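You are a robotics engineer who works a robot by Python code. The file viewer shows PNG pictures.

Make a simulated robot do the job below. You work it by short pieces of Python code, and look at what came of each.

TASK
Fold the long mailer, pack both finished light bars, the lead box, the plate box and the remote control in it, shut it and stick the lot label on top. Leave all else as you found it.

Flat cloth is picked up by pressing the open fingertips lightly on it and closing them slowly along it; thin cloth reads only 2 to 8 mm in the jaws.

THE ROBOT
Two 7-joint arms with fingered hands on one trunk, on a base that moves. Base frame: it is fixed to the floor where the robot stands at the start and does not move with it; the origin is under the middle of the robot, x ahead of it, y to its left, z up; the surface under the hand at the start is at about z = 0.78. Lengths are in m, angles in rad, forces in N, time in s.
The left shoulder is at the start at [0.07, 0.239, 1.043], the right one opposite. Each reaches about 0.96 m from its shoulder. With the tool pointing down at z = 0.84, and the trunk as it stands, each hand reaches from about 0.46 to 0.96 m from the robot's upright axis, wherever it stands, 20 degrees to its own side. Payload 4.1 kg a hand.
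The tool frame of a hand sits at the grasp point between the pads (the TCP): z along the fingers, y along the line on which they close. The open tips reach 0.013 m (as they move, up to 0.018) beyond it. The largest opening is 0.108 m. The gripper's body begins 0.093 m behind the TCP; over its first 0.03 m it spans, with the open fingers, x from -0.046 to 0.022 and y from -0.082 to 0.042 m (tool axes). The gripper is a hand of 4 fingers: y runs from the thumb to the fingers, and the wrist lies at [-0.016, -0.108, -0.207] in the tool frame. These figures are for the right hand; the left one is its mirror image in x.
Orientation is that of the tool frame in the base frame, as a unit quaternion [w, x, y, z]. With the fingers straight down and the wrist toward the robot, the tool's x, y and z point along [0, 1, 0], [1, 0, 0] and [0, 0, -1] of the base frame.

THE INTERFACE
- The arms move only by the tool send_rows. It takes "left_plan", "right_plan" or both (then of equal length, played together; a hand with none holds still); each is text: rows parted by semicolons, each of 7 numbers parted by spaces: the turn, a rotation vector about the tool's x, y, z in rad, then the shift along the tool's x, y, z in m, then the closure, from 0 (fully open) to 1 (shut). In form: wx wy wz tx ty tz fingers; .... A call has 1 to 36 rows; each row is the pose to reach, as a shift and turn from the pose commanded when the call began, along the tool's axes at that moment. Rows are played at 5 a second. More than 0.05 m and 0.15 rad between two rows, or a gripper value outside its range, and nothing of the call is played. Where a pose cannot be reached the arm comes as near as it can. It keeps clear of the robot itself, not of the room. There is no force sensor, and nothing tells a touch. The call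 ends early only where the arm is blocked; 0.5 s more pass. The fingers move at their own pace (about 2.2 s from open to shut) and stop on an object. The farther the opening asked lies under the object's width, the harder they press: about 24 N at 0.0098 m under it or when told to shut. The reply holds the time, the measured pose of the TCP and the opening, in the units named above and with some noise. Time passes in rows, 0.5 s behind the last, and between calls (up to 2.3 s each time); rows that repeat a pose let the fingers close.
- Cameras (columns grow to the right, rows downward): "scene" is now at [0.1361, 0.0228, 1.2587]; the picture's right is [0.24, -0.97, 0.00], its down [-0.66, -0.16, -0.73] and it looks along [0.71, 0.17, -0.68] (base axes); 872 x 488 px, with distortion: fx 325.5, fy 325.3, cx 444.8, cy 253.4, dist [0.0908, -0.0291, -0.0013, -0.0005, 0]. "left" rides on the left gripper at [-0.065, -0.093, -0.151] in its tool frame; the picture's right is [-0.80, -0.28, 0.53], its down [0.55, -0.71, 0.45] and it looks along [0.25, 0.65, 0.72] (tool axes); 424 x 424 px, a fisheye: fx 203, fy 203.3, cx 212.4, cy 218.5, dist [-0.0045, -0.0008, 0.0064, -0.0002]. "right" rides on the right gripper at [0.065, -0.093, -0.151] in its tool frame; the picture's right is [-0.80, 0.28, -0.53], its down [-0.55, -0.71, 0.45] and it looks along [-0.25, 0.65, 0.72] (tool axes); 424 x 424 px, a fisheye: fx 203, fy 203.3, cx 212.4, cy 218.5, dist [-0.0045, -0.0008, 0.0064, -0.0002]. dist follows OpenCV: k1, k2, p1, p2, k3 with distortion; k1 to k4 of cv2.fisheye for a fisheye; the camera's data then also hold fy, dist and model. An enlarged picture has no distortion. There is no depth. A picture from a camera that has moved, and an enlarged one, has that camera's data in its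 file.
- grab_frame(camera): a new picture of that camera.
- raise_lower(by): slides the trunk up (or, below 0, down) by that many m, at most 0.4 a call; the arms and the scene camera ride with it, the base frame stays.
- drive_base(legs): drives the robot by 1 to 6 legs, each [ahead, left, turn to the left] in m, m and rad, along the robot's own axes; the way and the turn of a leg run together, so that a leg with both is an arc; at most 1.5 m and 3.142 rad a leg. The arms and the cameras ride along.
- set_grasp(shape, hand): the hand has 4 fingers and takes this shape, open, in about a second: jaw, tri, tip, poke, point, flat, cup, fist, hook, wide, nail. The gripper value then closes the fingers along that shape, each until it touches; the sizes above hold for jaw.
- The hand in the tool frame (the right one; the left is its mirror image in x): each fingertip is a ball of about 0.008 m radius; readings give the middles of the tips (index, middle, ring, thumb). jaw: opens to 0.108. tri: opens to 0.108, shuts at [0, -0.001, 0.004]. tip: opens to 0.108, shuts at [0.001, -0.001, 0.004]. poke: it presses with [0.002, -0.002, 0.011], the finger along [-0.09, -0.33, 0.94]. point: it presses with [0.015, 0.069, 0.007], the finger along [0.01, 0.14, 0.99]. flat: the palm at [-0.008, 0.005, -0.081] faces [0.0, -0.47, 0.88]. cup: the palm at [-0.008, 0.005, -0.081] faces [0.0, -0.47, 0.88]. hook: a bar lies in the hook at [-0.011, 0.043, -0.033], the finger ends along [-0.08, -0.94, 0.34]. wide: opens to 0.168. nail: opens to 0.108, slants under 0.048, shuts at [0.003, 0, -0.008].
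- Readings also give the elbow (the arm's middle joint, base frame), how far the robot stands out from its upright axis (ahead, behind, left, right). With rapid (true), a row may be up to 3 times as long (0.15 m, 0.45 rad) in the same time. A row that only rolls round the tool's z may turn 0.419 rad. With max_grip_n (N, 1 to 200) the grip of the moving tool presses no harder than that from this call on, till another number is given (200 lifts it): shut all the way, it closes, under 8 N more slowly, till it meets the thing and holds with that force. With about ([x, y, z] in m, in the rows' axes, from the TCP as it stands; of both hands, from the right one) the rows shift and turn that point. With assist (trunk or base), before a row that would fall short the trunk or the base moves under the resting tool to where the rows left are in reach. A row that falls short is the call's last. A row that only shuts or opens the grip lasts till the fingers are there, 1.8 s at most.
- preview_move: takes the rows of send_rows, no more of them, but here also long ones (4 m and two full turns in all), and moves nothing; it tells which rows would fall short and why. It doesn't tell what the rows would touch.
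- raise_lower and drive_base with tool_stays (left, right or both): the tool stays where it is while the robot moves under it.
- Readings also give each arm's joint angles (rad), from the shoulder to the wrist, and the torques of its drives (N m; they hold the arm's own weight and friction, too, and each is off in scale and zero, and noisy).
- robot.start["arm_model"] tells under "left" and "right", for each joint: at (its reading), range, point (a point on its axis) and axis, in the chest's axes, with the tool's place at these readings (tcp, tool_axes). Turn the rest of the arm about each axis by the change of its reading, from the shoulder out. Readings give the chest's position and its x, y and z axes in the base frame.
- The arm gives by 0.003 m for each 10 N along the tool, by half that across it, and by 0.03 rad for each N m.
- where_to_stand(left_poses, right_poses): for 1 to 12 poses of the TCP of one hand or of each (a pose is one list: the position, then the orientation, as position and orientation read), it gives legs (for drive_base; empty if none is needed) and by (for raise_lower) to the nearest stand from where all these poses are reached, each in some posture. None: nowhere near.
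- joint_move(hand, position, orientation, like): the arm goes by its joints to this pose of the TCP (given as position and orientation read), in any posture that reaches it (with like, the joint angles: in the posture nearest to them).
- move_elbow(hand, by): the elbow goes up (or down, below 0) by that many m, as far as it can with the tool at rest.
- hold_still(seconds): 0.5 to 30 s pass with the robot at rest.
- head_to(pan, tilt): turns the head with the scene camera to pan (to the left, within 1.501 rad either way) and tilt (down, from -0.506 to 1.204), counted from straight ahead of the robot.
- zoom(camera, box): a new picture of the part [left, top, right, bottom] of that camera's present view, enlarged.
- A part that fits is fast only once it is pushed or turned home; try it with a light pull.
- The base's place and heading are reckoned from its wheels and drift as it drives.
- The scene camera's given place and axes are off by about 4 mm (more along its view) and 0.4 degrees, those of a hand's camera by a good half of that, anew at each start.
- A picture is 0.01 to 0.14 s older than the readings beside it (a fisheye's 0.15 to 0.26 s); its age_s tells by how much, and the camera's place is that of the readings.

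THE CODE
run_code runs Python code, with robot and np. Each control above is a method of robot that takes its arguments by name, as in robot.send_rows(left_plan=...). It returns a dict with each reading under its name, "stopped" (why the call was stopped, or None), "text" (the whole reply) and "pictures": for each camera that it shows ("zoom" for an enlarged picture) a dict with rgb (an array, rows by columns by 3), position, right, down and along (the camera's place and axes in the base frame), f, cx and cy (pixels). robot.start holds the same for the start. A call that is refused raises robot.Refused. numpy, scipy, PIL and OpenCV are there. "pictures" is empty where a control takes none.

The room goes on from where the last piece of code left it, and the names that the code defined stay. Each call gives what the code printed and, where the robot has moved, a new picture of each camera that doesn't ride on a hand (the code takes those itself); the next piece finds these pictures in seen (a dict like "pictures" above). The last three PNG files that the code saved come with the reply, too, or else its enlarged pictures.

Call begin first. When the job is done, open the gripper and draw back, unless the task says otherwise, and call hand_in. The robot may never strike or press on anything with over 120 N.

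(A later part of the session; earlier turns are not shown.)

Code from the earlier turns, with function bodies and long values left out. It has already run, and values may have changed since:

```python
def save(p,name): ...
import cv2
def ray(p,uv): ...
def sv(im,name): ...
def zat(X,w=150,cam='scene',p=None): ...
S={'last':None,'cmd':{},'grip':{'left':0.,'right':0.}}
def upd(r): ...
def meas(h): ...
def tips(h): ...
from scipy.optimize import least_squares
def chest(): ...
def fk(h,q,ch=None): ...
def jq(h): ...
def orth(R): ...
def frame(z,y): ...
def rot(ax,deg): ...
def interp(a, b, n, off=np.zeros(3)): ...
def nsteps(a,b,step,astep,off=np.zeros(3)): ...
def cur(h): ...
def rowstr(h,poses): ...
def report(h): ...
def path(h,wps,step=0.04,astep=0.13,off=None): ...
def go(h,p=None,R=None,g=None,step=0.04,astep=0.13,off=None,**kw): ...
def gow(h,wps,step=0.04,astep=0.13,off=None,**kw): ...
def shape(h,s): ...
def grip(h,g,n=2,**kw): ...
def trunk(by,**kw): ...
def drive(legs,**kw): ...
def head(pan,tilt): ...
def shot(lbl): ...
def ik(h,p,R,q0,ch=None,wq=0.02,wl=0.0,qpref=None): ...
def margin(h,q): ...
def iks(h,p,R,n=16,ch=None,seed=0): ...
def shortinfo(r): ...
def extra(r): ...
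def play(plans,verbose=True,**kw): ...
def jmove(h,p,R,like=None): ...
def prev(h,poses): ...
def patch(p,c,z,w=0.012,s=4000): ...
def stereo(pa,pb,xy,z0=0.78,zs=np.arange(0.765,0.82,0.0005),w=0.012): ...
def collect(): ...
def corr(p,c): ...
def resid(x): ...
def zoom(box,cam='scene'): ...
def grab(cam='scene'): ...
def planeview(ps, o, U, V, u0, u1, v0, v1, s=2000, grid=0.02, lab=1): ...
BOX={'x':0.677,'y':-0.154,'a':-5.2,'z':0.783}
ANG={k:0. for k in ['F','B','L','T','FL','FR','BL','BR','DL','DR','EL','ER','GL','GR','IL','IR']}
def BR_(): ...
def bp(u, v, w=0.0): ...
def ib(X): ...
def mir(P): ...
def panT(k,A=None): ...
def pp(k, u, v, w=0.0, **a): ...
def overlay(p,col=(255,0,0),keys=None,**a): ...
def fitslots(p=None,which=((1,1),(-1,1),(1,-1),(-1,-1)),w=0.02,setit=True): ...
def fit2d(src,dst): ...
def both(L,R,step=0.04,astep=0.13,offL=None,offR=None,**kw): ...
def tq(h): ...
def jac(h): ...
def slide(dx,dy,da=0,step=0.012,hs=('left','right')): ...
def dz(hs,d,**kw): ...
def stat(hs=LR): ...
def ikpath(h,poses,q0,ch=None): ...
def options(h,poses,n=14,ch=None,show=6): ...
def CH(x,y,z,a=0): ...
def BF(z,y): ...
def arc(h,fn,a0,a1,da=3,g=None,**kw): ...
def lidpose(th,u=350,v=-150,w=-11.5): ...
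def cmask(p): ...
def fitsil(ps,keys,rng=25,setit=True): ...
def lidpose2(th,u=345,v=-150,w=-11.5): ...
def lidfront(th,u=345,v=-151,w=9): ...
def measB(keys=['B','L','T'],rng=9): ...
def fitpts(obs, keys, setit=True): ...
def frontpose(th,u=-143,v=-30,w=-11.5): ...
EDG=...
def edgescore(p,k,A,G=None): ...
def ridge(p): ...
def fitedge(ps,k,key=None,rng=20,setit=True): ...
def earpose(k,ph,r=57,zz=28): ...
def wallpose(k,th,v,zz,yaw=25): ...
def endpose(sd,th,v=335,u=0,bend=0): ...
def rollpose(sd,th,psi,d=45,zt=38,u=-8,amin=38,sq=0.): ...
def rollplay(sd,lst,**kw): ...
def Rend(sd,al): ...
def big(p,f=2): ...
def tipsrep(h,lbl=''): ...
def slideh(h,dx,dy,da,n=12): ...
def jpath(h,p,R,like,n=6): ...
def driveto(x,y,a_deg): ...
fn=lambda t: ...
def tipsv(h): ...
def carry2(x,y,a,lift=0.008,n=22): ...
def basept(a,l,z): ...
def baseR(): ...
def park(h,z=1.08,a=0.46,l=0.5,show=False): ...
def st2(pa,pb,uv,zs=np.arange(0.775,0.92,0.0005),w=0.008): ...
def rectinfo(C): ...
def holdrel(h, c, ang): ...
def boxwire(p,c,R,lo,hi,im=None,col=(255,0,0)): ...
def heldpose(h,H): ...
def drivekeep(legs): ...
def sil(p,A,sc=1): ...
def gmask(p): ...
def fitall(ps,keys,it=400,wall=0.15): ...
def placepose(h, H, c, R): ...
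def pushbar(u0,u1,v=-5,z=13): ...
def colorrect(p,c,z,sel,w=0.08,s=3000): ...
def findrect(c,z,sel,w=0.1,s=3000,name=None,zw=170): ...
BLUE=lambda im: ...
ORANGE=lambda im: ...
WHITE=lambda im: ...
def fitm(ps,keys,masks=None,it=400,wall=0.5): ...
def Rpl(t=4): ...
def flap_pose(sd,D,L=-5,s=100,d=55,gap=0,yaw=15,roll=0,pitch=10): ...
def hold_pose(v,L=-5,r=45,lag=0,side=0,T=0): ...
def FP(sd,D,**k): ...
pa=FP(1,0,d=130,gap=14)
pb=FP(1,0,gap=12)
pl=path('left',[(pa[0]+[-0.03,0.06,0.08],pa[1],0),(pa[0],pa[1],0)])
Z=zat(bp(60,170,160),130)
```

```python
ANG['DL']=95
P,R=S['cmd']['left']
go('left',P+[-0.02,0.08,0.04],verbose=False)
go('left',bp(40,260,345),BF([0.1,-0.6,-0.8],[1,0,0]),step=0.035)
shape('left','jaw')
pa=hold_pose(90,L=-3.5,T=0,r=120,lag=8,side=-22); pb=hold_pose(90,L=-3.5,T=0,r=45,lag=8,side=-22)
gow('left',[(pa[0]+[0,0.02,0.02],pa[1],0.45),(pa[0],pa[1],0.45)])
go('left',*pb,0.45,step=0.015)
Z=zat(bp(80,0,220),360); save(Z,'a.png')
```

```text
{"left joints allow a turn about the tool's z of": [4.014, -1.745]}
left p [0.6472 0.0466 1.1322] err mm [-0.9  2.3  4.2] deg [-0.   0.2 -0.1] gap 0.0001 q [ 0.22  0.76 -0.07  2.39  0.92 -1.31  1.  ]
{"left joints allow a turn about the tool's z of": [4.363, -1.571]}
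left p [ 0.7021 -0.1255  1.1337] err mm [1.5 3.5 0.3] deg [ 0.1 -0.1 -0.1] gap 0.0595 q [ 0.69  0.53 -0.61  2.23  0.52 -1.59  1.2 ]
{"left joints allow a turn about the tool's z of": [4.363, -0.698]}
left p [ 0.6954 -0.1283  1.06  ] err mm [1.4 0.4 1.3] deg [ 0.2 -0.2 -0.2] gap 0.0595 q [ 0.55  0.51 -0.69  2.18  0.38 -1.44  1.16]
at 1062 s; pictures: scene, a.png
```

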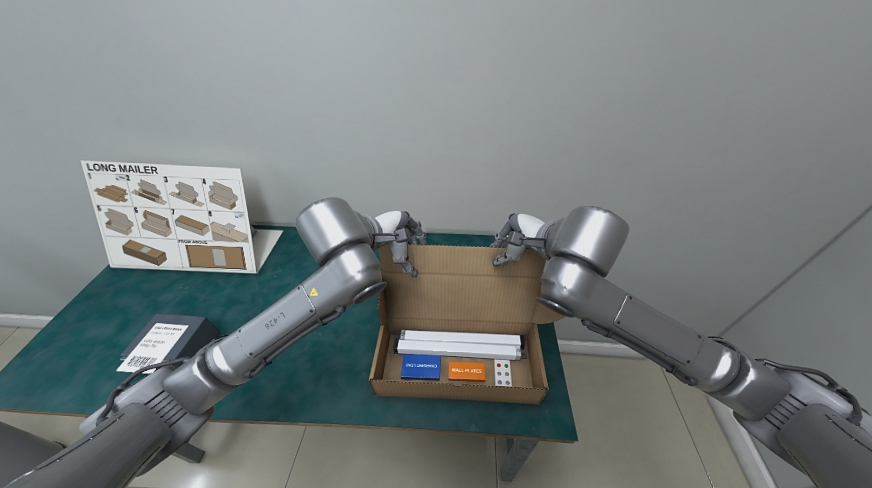

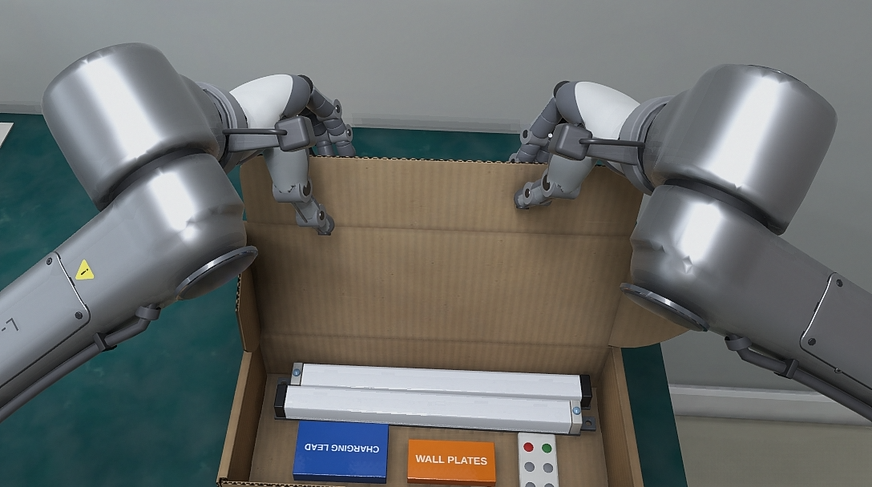

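```python
for g in (0.7,0.85,0.95): grip('left',g,n=2,verbose=False)
grip('left',1.0,n=3,max_grip_n=12)
grip('right',0.6,n=3,max_grip_n=200)
go('right',*hold_pose(-75,L=-3.5,T=0,r=120,lag=8,side=22),step=0.02)
go('right',bp(40,-270,350),BF([0.1,0.6,-0.8],[1,0,0]),0.0,step=0.035)
shape('right','point')
Z=zat(bp(60,-170,160),220); fitedge(Z,'DR',rng=25); sv(overlay(Z,keys=['L','DR','T','ER','IR']),'a.png')
pa=FP(-1,0,d=130,gap=14); pb=FP(-1,0,gap=8)
pl=path('right',[(pa[0]+[-0.03,-0.06,0.08],pa[1],0),(pa[0],pa[1],0)])
print(prev('right',pl))
play({'right':pl})
go('right',*pb,step=0.015)
Z=zat(bp(70,-210,180),220); save(Z,'b.png')
```

```text
{"left joints allow a turn about the tool's z of": [4.363, -0.698]}
left p [ 0.6946 -0.1278  1.0594] err mm [0.6 0.9 0.7] deg [ 0.1 -0.1 -0.2] gap 0.0048 q [ 0.55  0.51 -0.69  2.18  0.38 -1.44  1.16]
{"right joints allow a turn about the tool's z of": [0.698, -1.222]}
right p [ 0.6862 -0.2895  1.0608] err mm [ 3.  -1.2  1.9] deg [ 0.4  0.  -0.1] gap 0.0411 q [ 0.52  0.68 -0.72  2.26  0.36 -1.41  1.33]
{"right joints allow a turn about the tool's z of": [1.396, -4.363]}
right p [ 0.6927 -0.2955  1.1356] err mm [ 1.6 -1.7  2.2] deg [ 0.3  0.1 -0.2] gap 0.0411 q [ 0.66  0.72 -0.63  2.32  0.54 -1.55  1.36]
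{"right joints allow a turn about the tool's z of": [1.745, -4.014]}
right p [ 0.618  -0.4843  1.1325] err mm [ 0.4  0.6 -0.5] deg [-0.   0.  -0.2] gap 0.1055 q [ 0.    1.05  0.01  2.43  0.97 -1.06  1.13]
DR 18.732293319529845 score 7.3 median 2.5
every row is in reach
right fingertips at the last pose, as now bent (base frame): [[0.687, -0.52, 0.963], [0.617, -0.59, 0.962], [0.616, -0.605, 0.951], [0.66, -0.553, 0.972]]
{"right joints allow a turn about the tool's z of": [2.793, -1.396]}
right p [ 0.6205 -0.5351  0.9537] err mm [ 2.8 -1.4  1.5] deg [ 0.3  0.  -0. ] gap 0.0 q [ 0.01  0.79  0.06  1.62  1.95 -1.1   0.11]
{"right joints allow a turn about the tool's z of": [3.142, -1.745]}
right p [ 0.6175 -0.4617  0.9544] err mm [ 1.5 -1.2  1.7] deg [ 0.1  0.1 -0.1] gap 0.0 q [-0.01  0.74 -0.04  1.8   1.82 -0.96  0.26]
at 1081 s; pictures: scene, a.png, b.png
```

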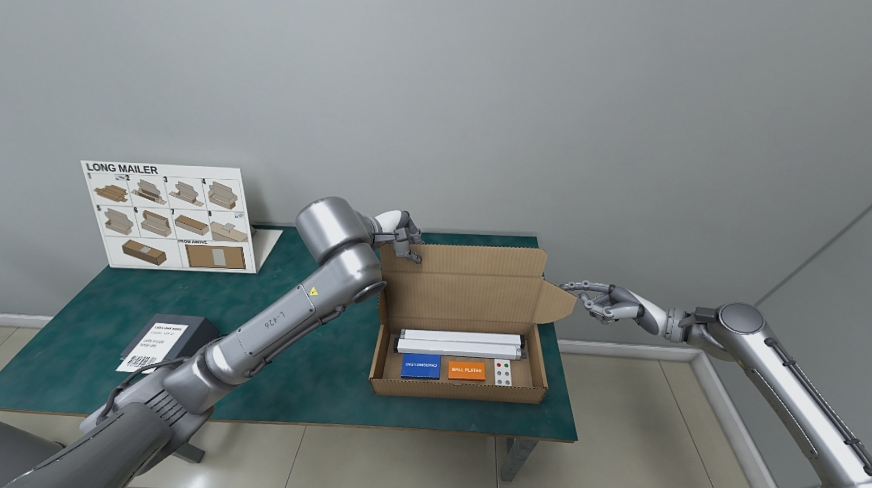

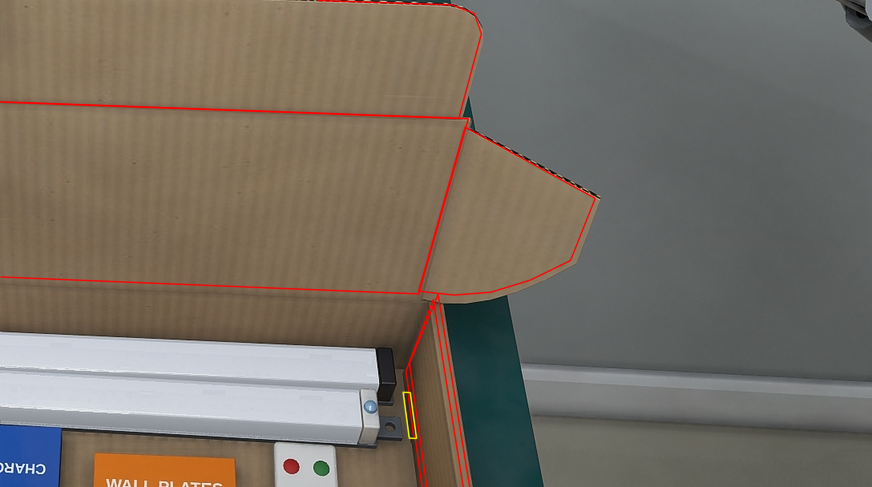

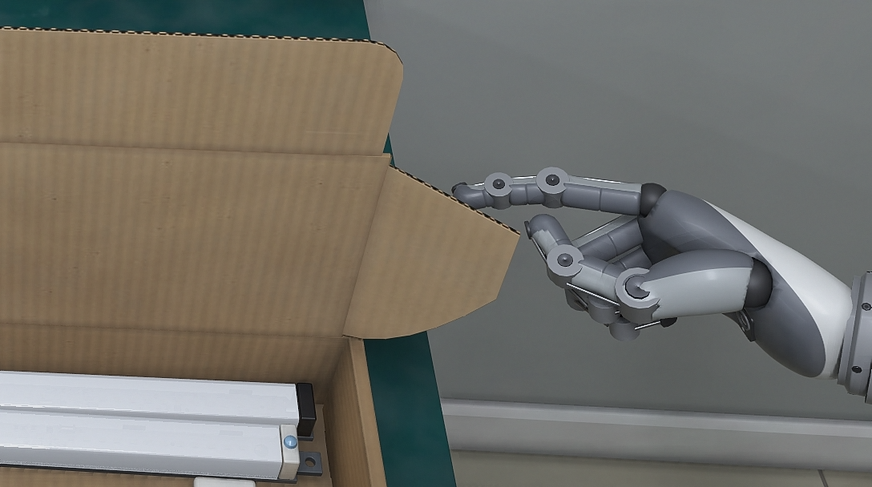

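```python
arc('right',lambda D:FP(-1,D),0,118,da=6,verbose=False)
arc('right',lambda D:FP(-1,D),118,128,da=3.5)
Z=zat(bp(60,-170,170),160); ANG['DR']=128; sv(overlay(Z,keys=['L','DR','T']),'a.png')
arc('right',lambda D:FP(-1,D),128,62,da=6,verbose=False)
Z=zat(bp(60,-170,160),130); ANG['DR']=90; sv(overlay(Z,keys=['L','DR','T','ER','IR']),'b.png'); save(Z,'c.png'); fitedge(Z,'DR',rng=12,setit=False)
```

```text
{"right joints allow a turn about the tool's z of": [3.316, -3.316]}
right p [ 0.5537 -0.3741  0.9591] err mm [ 1.6 -1.6  0.3] deg [ 0.1  0.1 -0.3] gap 0.1037 q [-0.16  0.7  -0.16  2.11  1.56 -0.79  0.46]
DR 87.0 score 7.0 median 2.5
at 1090 s; pictures: scene, a.png, b.png, c.png
```

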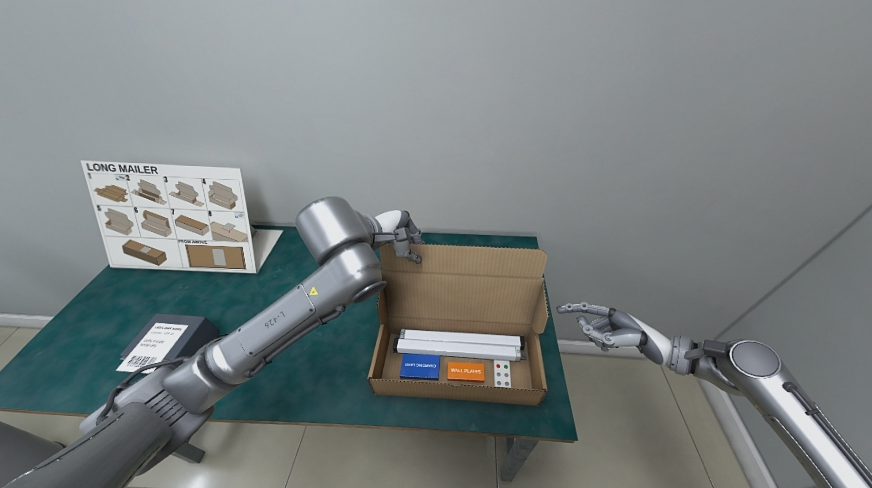

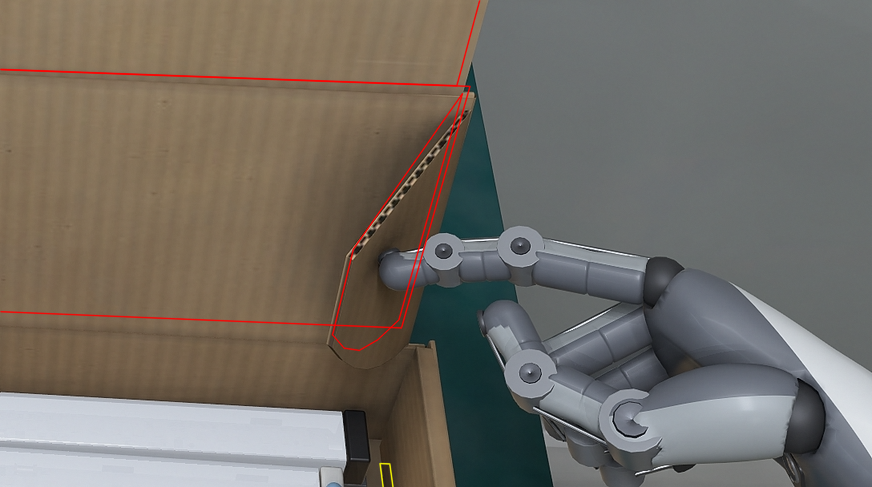

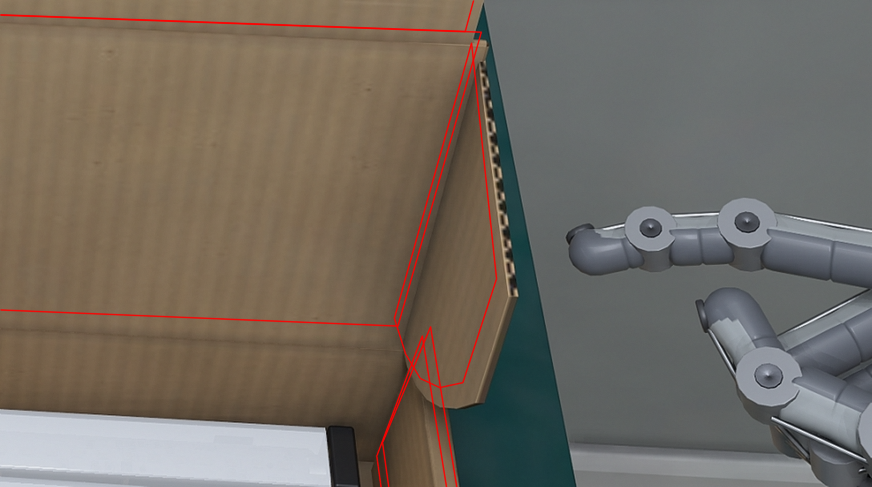

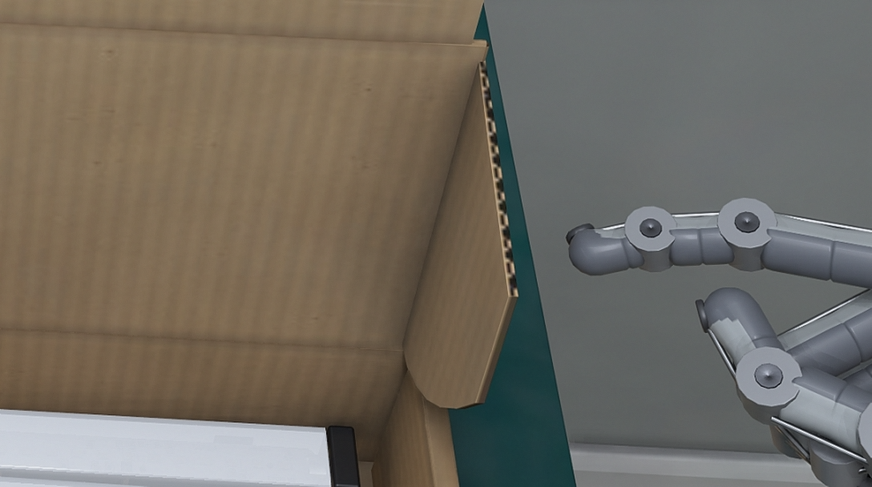

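```python
Z0=zat(bp(0,0,130),420); save(Z0,'a.png')
fitm(Z0,['x','y','a','B','L','DR'],masks=[[[(0,0),(420,0),(400,170),(270,270),(0,400)],[(650,150),(872,150),(872,487),(650,300)]]])
sv(overlay(Z0),'b.png')
```

```text
{'x': 0.5931, 'y': -0.2123, 'a': -4.0, 'B': 88.1, 'L': -1.8, 'DR': 90.3}
at 1090 s; pictures: a.png, b.png
```

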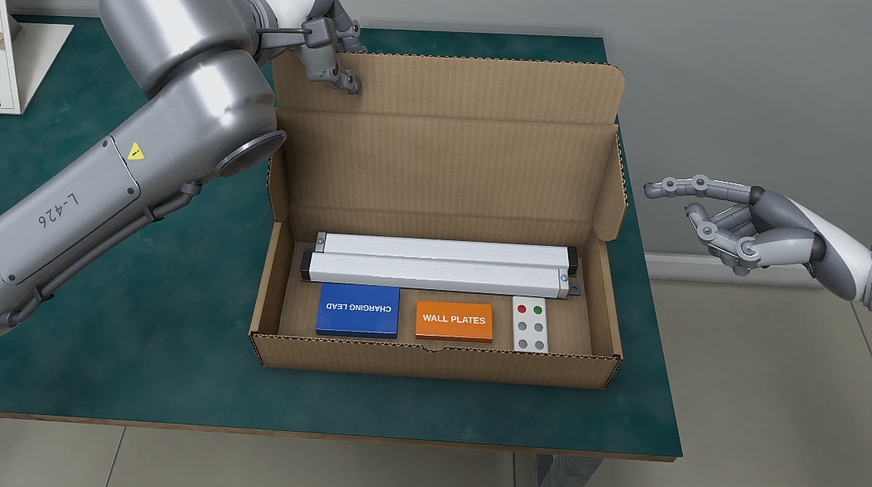

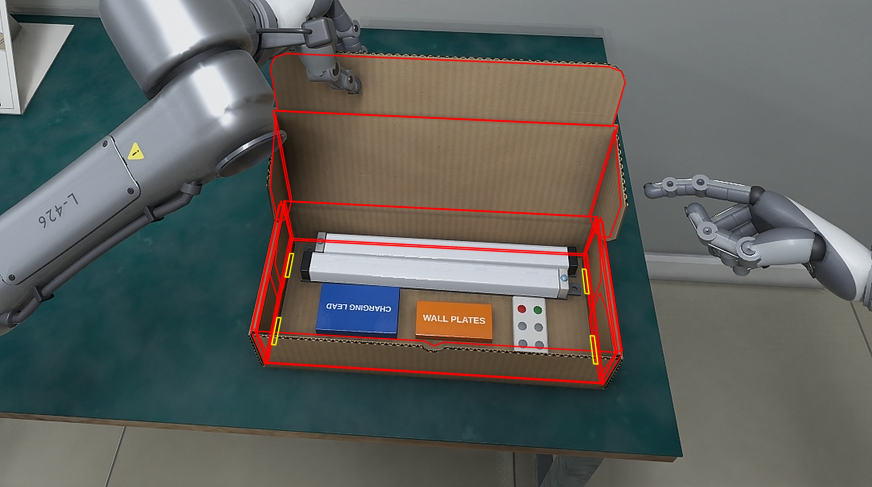

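```python
q=grab('right'); sv(cv2.resize(q['rgb'],(848,848)),'a.png')
Zr=zat(bp(50,-180,110),130,cam='right',p=q); sv(np.vstack([Zr['rgb']]),'b.png')
Zs=zat(bp(20,-170,80),150); sv(overlay(Zs,keys=['B','F','ER','IR','L']),'c.png')
```

```text
at 1090 s; pictures: a.png, b.png, c.png
```

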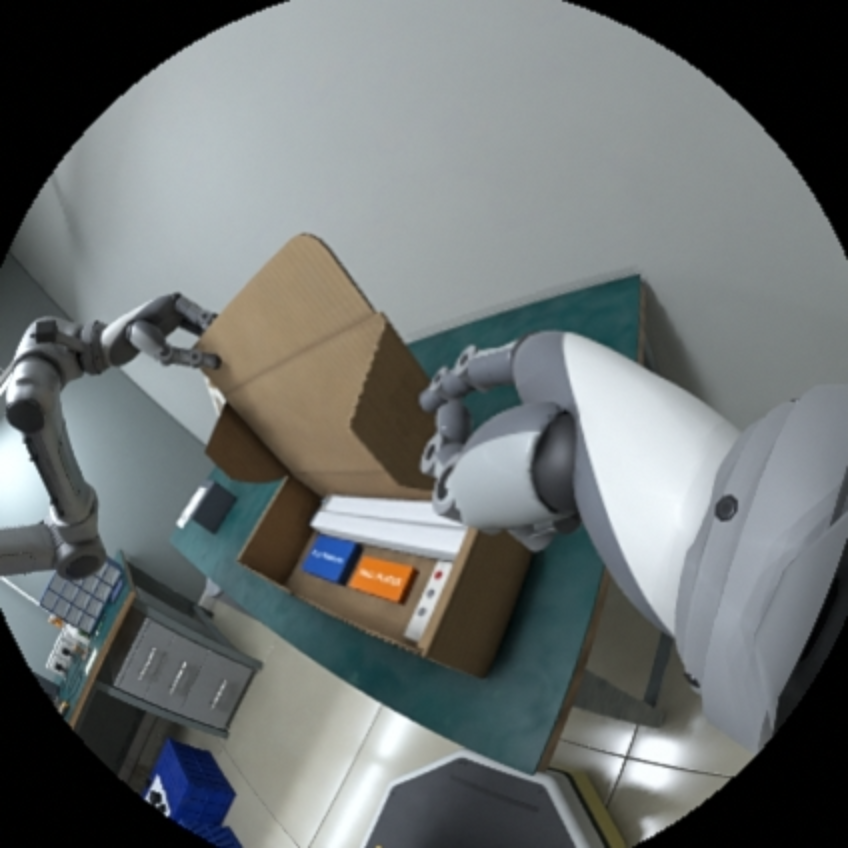

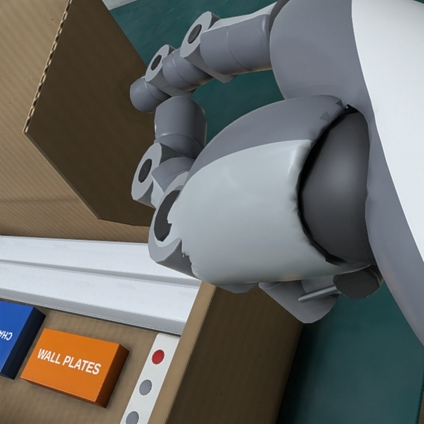

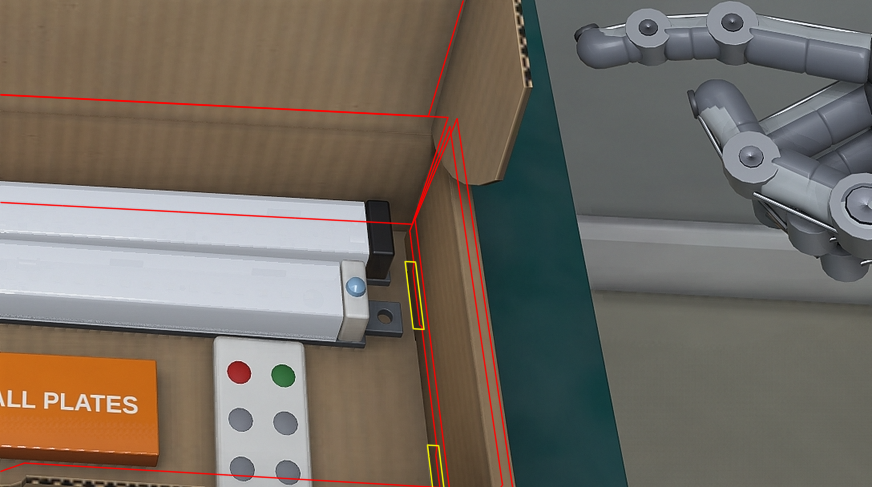

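```python
BOXfit=dict(BOX); BOX.update({'x':0.5932,'y':-0.213,'a':-3.3}); ANG.update(B=88.47,L=-3.5)
arc('right',lambda D:FP(-1,D),62,118,da=7,verbose=False)
arc('right',lambda D:FP(-1,D),118,132,da=3.5)
arc('right',lambda D:FP(-1,D),132,62,da=6,verbose=False)
Z=zat(bp(60,-170,160),130); ANG['DR']=90; sv(overlay(Z,keys=['L','DR','T','ER','IR']),'b.png'); save(Z,'c.png')
```

```text
{"right joints allow a turn about the tool's z of": [3.316, -3.316]}
right p [ 0.5554 -0.3701  0.9598] err mm [ 1.1 -1.   1.2] deg [ 0.3  0.1 -0.4] gap 0.1035 q [-0.15  0.69 -0.17  2.12  1.54 -0.78  0.48]
at 1097 s; pictures: scene, b.png, c.png
```

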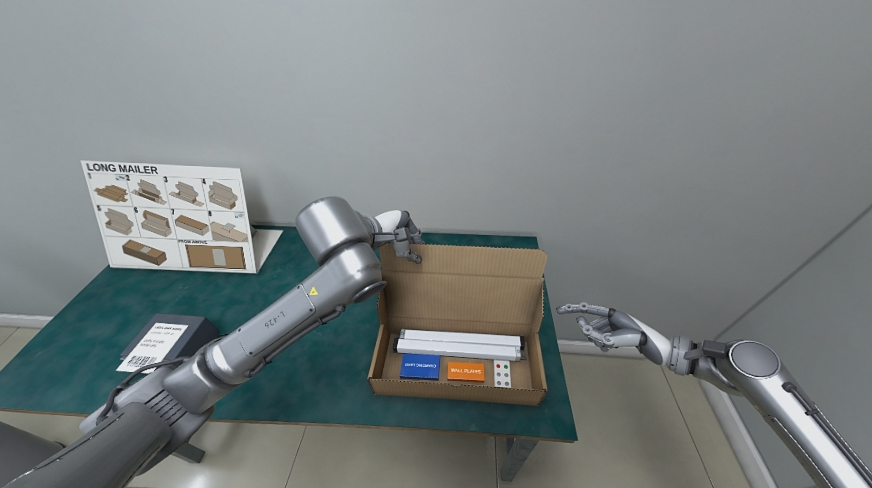

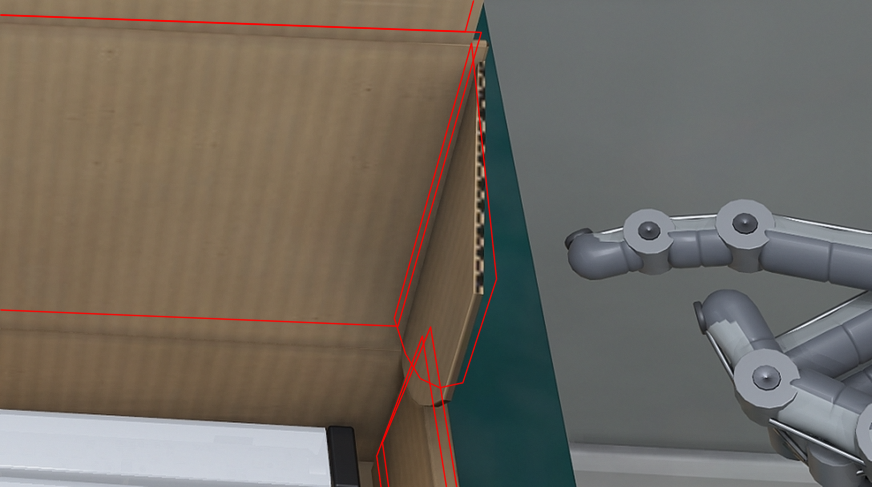

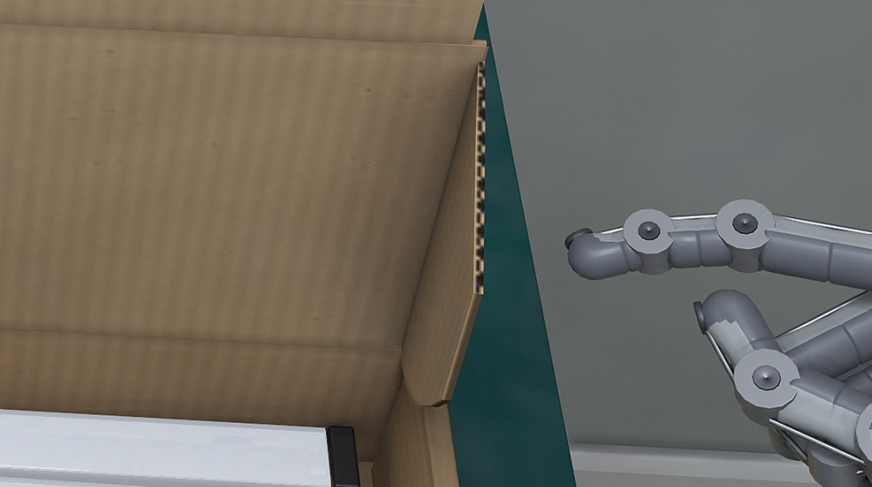

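```python
ANG['DR']=95
P,R=S['cmd']['right']
go('right',P+[-0.06,-0.10,0.08],verbose=False)
def TP(T,L=None,sd=-22):
    L=np.interp(T,[0,60,105],[-3.5,-2,-10]) if L is None else L
    lag=np.interp(T,[0,30,105],[8,8,-18])
    return hold_pose(90,L=L,T=T,r=45,lag=lag,side=sd)
ps=[TP(T) for T in range(0,106,7)]
for zc in (1.34,1.25):
    ch=CH(0.099,-0.183,zc,0)
    qs,w=ikpath('left',ps,jq('left'),ch); print(zc,np.round(w,3),[round(margin('left',q).min(),2) for q in qs]); print(np.round(qs[::3],2))
    print([np.round(ib(x)) for x in fk('left',qs[-1],ch)[2]])
print(prev('left',[(p,R,1.0) for p,R in ps]))
```

```text
1.34 [0. 0.] [np.float64(0.36), np.float64(0.32), np.float64(0.3), np.float64(0.3), np.float64(0.32), np.float64(0.35), np.float64(0.39), np.float64(0.44), np.float64(0.5), np.float64(0.55), np.float64(0.45), np.float64(0.35), np.float64(0.28), np.float64(0.23), np.float64(0.2), np.float64(0.17)]
[[ 0.55  0.51 -0.68  2.16  0.38 -1.42  1.15]
 [ 0.32  0.49 -0.76  2.21 -0.11 -1.1   1.12]
 [ 0.1   0.41 -0.73  2.12 -0.53 -0.69  1.15]
 [-0.13  0.15 -0.51  1.96 -0.86 -0.17  1.12]
 [-0.22 -0.12 -0.3   1.81 -0.86  0.26  0.87]
 [-0.19 -0.23 -0.18  1.64 -0.74  0.58  0.64]]
[array([-438.,  168.,  558.]), array([-447.,  242.,  558.]), array([-464.,  214.,  448.]), array([-473.,  148.,  187.]), array([-370.,  135.,  148.]), array([-142.,  183.,  162.]), array([-95., 166., 185.])]
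1.25 [0. 0.] [np.float64(0.27), np.float64(0.22), np.float64(0.18), np.float64(0.16), np.float64(0.16), np.float64(0.17), np.float64(0.2), np.float64(0.23), np.float64(0.28), np.float64(0.33), np.float64(0.38), np.float64(0.44), np.float64(0.49), np.float64(0.39), np.float64(0.29), np.float64(0.22)]
[[ 0.7   0.52 -0.59  2.24  0.54 -1.62  1.2 ]
 [ 0.5   0.53 -0.72  2.35  0.05 -1.35  1.15]
 [ 0.29  0.5  -0.77  2.32 -0.38 -0.99  1.15]
 [ 0.09  0.4  -0.7   2.19 -0.75 -0.59  1.22]
 [-0.09  0.12 -0.46  2.02 -1.02 -0.11  1.22]
 [-0.17 -0.18 -0.25  1.86 -0.94  0.36  0.9 ]]
[array([-438.,  168.,  468.]), array([-446.,  242.,  468.]), array([-462.,  220.,  357.]), array([-467.,  165.,   92.]), array([-358.,  150.,   80.]), array([-142.,  183.,  162.]), array([-95., 166., 185.])]
every row is in reach
left fingertips at the last pose, as now bent (base frame): [[0.665, -0.136, 1.017], [0.671, -0.12, 1.015], [0.676, -0.103, 1.014], [0.662, -0.129, 1.003]]
at 1098 s; pictures: scene
```

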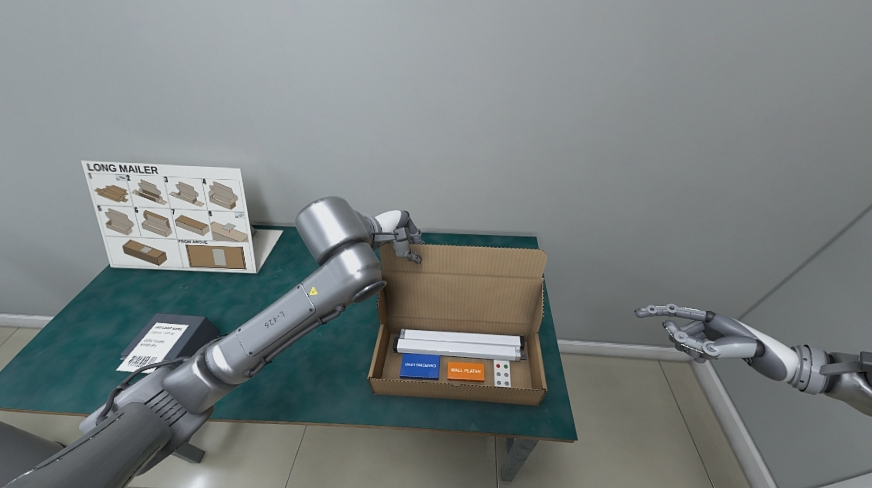

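```python
grip('left',1.0,n=2,max_grip_n=20,verbose=False)
arc('left',TP,0,35,da=3.5)
Z=zat(bp(40,0,150),380); sv(overlay(Z,T=35,L=-2.6),'a.png')
q=grab('right'); Zr=zat(bp(50,-100,170),220,cam='right',p=q); sv(cv2.resize(Zr['rgb'],(848,848)),'b.png')
```

```text
{"left joints allow a turn about the tool's z of": [4.363, -0.873]}
left p [ 0.663  -0.1272  1.0587] err mm [-1.8 -0.2  6. ] deg [0.1 0.1 0. ] gap 0.0041 q [ 0.18  0.46 -0.77  2.18 -0.41 -0.85  1.14]
at 1102 s; pictures: scene, a.png, b.png
```

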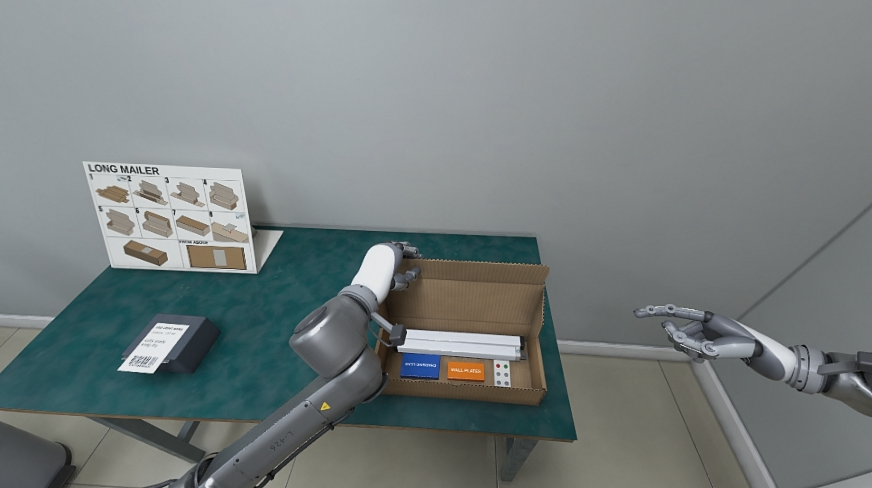

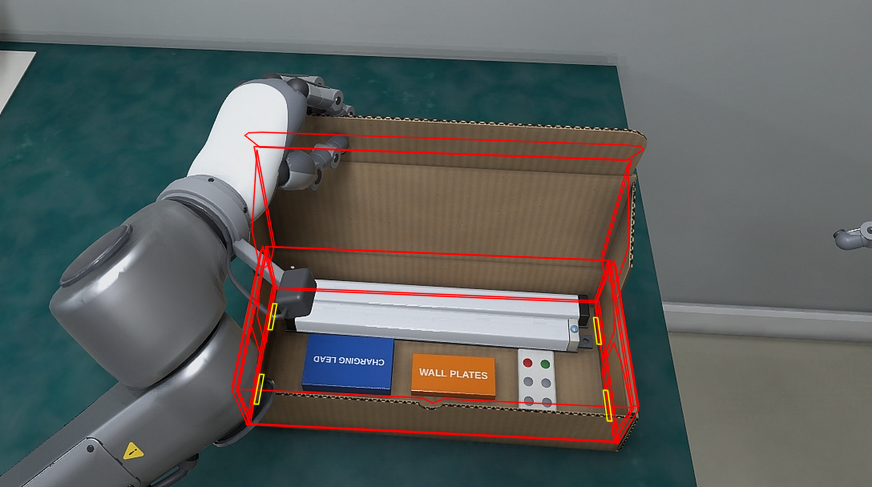

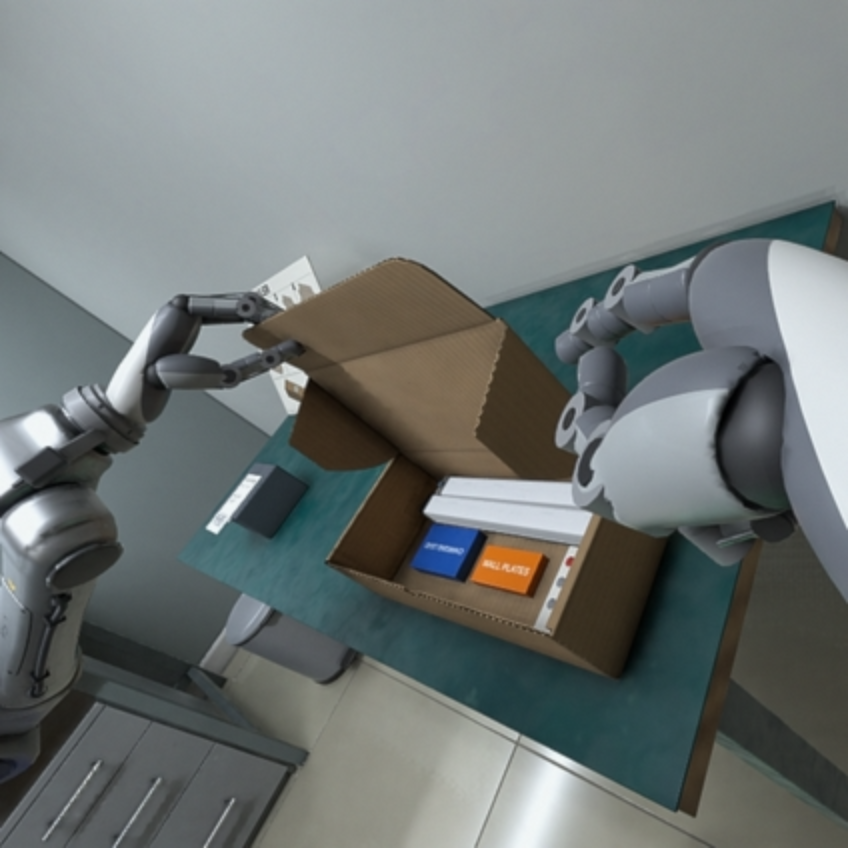

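```python
arc('left',TP,35,60,da=3.5)
Z=zat(bp(40,0,150),380); sv(overlay(Z,T=60,L=-2),'a.png')
q=grab('right'); Zr=zat(bp(50,-100,170),220,cam='right',p=q); sv(cv2.resize(Zr['rgb'],(848,848)),'b.png'); print(tq('left'))
```

```text
{"left joints allow a turn about the tool's z of": [5.76, -0.524]}
left p [ 0.6465 -0.1264  1.0486] err mm [-2.2 -0.3  9.6] deg [-0.  -0.5 -0.1] gap 0.0035 q [-0.09  0.24 -0.57  2.   -0.92 -0.28  1.26]
[ 0.68  1.93 -4.01  0.34  0.57  0.03 -0.12]
at 1104 s; pictures: scene, a.png, b.png
```

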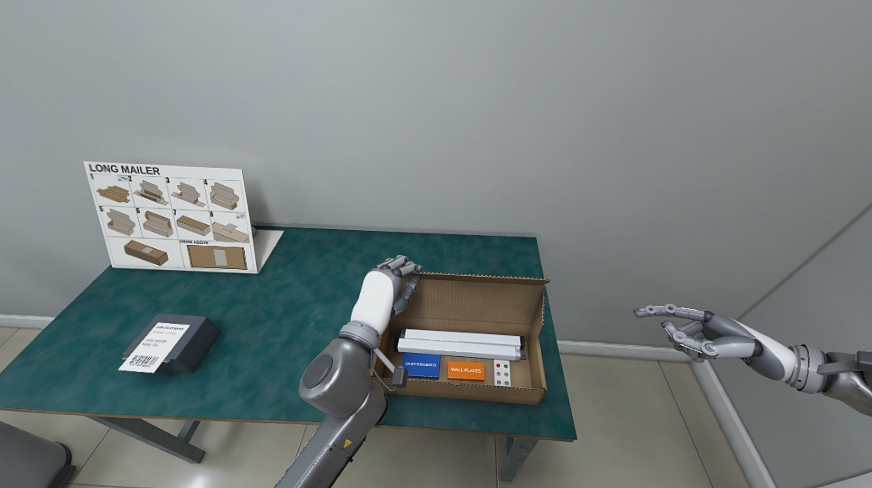

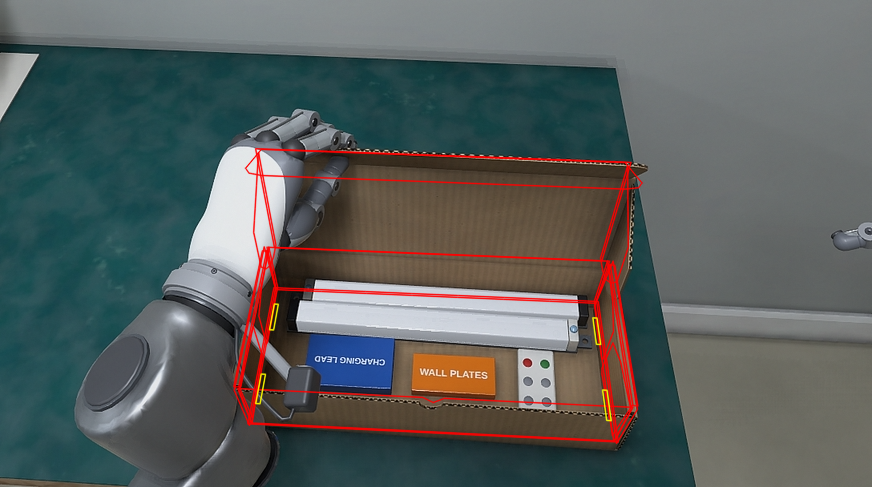

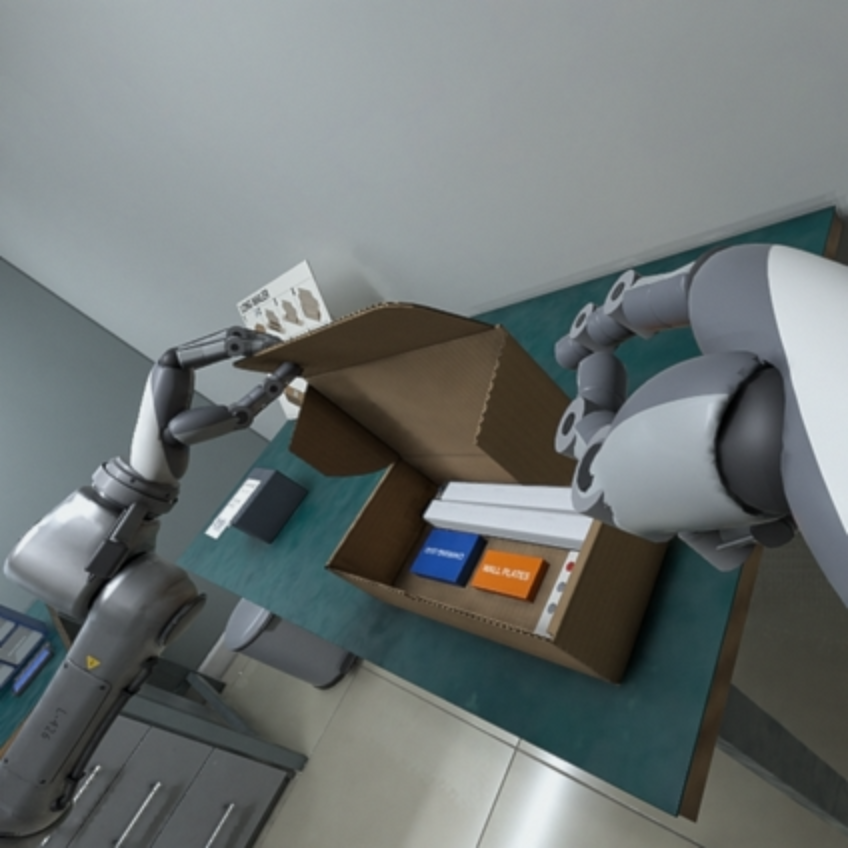

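```python
arc('left',TP,60,90,da=4)
Z=zat(bp(40,0,150),380); sv(overlay(Z,T=80,L=-3),'a.png')
q=grab('right'); Zr=zat(bp(50,-100,170),220,cam='right',p=q); sv(cv2.resize(Zr['rgb'],(848,848)),'b.png'); print(tq('left'))
print([np.round(ib(x)) for x in fk('left',jq('left'))[2]],EDG)
```

```text
{"left joints allow a turn about the tool's z of": [5.411, -1.396]}
left p [ 0.6545 -0.1256  1.0267] err mm [-1.2  0.9  7.1] deg [ 0.1 -0.8 -0. ] gap 0.0028 q [ 0.14  0.56 -0.78  1.76 -1.91 -0.61  2.48]
[ 4.48  5.39 -1.01  1.66  0.92  1.78  0.19]
[array([-439.,  168.,  558.]), array([-440.,  242.,  559.]), array([-428.,  304.,  463.]), array([-377.,  429.,  230.]), array([-292.,  371.,  189.]), array([-157.,  181.,  207.]), array([-107.,  165.,  225.])] {'F': [(-159.5, -175), (-159.5, 175)], 'FR': [(-157.5, -182), (-154.5, -227), (-141.5, -252), (-83.5, -252)], 'BR': [(157.5, -182), (154.5, -227), (141.5, -252), (83.5, -252)], 'T': [(386, -149), (386, 149)], 'IR': [(-73.5, -274), (-70.5, -353.5), (70.5, -353.5), (73.5, -274)], 'ER': [(-77.5, -190), (-77.5, -266)], 'DR': [(162, -172), (168, -192), (180, -211), (200, -229), (225, -245), (277, -245), (303, -172)], 'DL': [(162, 172), (168, 192), (180, 211), (200, 229), (225, 245), (277, 245), (303, 172)], 'FL': [(-157.5, 182), (-154.5, 227), (-141.5, 252), (-83.5, 252)], 'BL': [(157.5, 182), (154.5, 227), (141.5, 252), (83.5, 252)], 'IL': [(-73.5, 274), (-70.5, 353.5), (70.5, 353.5), (73.5, 274)], 'EL': [(-77.5, 190), (-77.5, 266)]}
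at 1107 s; pictures: scene, a.png, b.png
```

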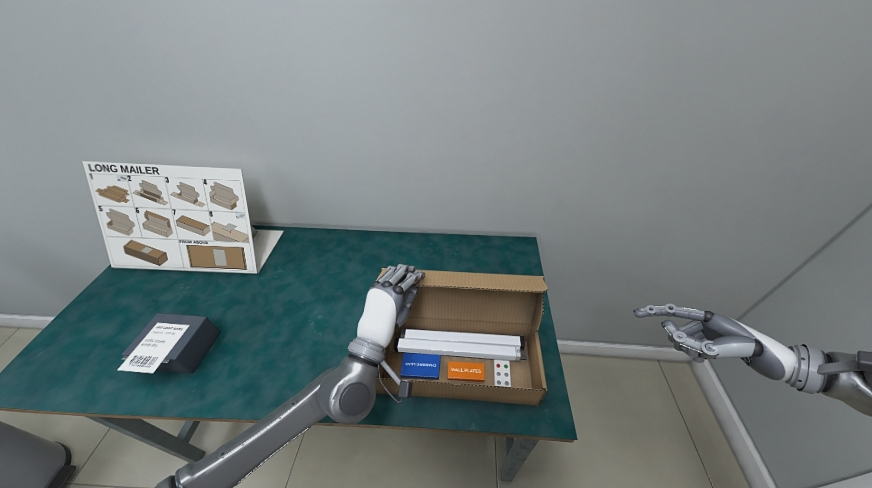

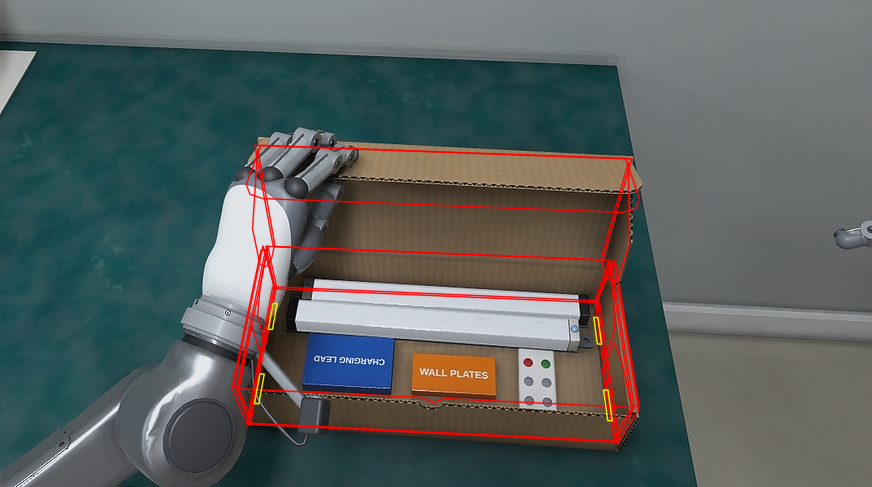

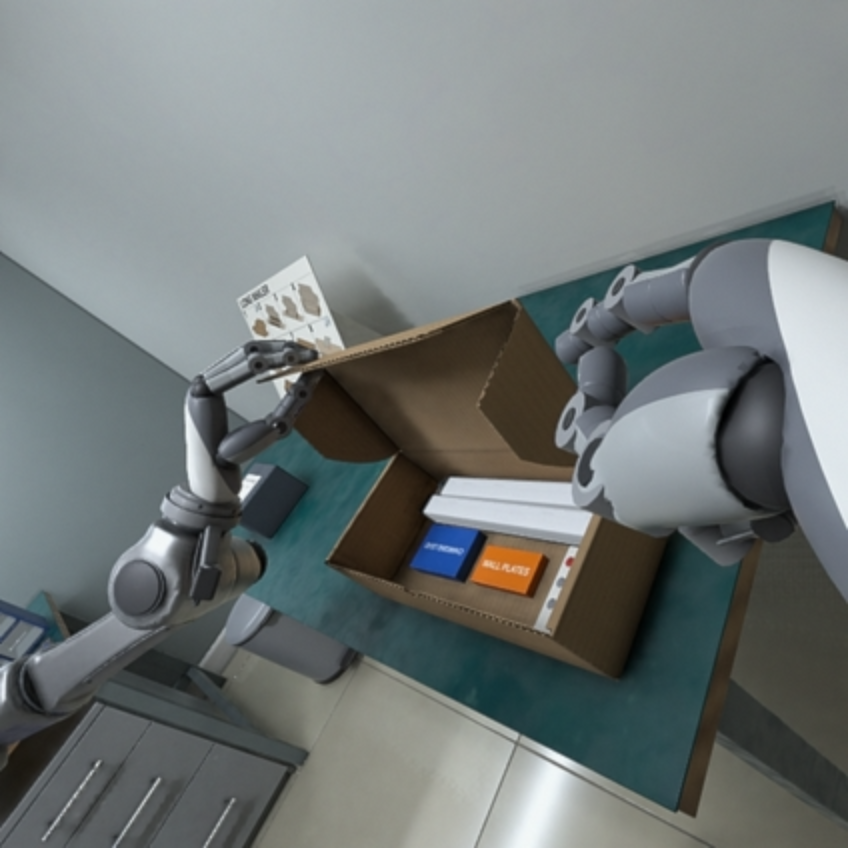

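```python
def lineres(p,uv,A,B):
    d=ray(p,uv)[0]; e=(B-A)/np.linalg.norm(B-A); n=np.cross(d,e); n/=np.linalg.norm(n); return float((A-p['position'])@n)*1000
def fitlines(obs,keys,setit=True):
    # obs: (picture, panel, (u,v,w),(u,v,w), [pixels])
    B0_=dict(BOX); A0=dict(ANG)
    def put(x):
        for k,v in zip(keys,x):
            if k in('x','y','z'): BOX[k]=float(B0_[k]+v/1000)
            elif k=='a': BOX[k]=float(B0_[k]+v)
            else: ANG[k]=float(A0[k]+v)
    def f(x):
        put(x); return np.r_[[lineres(p,uv,pp(k,*a),pp(k,*b)) for p,k,a,b,uvs in obs for uv in uvs],0.01*x]
    s=least_squares(f,np.zeros(len(keys)),diff_step=None,x_scale=1.0); e=f(s.x)[:-len(keys)]
    print({k:round(float(BOX[k] if k in BOX else ANG[k]),4 if k in 'xyz' else 1) for k in keys},'res',np.round(e,1))
    if not setit: BOX.update(B0_); ANG.update(A0)
Zc=zat(bp(10,-90,130),200); save(Zc,'a.png')
```

```text
at 1107 s; pictures: a.png
```

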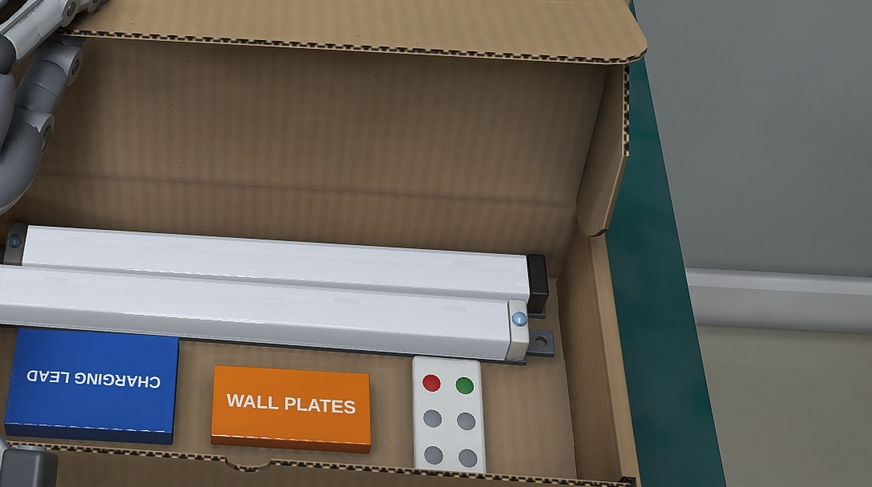

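```python
ANG.update(T=70,L=-5)
obs=[(Zc,'T',(386,-100,-1.5),(386,100,-1.5),[(100,33),(350,47),(600,60)]),
     (Z,'L',(309.5,-100,-3),(309.5,100,-3),[(400,146),(625,157)]),
     (Zc,'F',(-159.5,-100,-1.5),(-159.5,100,-1.5),[(100,452),(400,471),(600,482)]),
     (Zc,'B',(159.5,-100,0),(159.5,100,0),[(150,182),(550,204)])]
fitlines(obs,['x','a','B','L','T'],setit=False)
fitlines(obs[:3],['x','a','L','T'],setit=True)
sv(overlay(Zc),'a.png'); sv(overlay(Z),'b.png')
R_,t_=panT('T',ANG); print(R_.T@(ib(meas('left')[0])-t_),[np.round(R_.T@(ib(t)-t_)) for t in tips('left')])
```

```text
{'x': 0.5891, 'a': -4.2, 'B': 91.1, 'L': -9.6, 'T': 69.8} res [-0.5  0.1  0.3 -0.1  0.1  0.3  0.2 -0.5 -0.   0. ]
{'x': 0.5891, 'a': -4.2, 'L': -5.3, 'T': 68.0} res [-0.5  0.1  0.3 -0.1  0.1  0.3  0.2 -0.5]
[348.9393  91.975    5.0036] [array([350.,  82.,  -7.]), array([343., 100.,  -8.]), array([339., 116.,  -7.]), array([349.,  90.,   5.])]
at 1107 s; pictures: a.png, b.png
```

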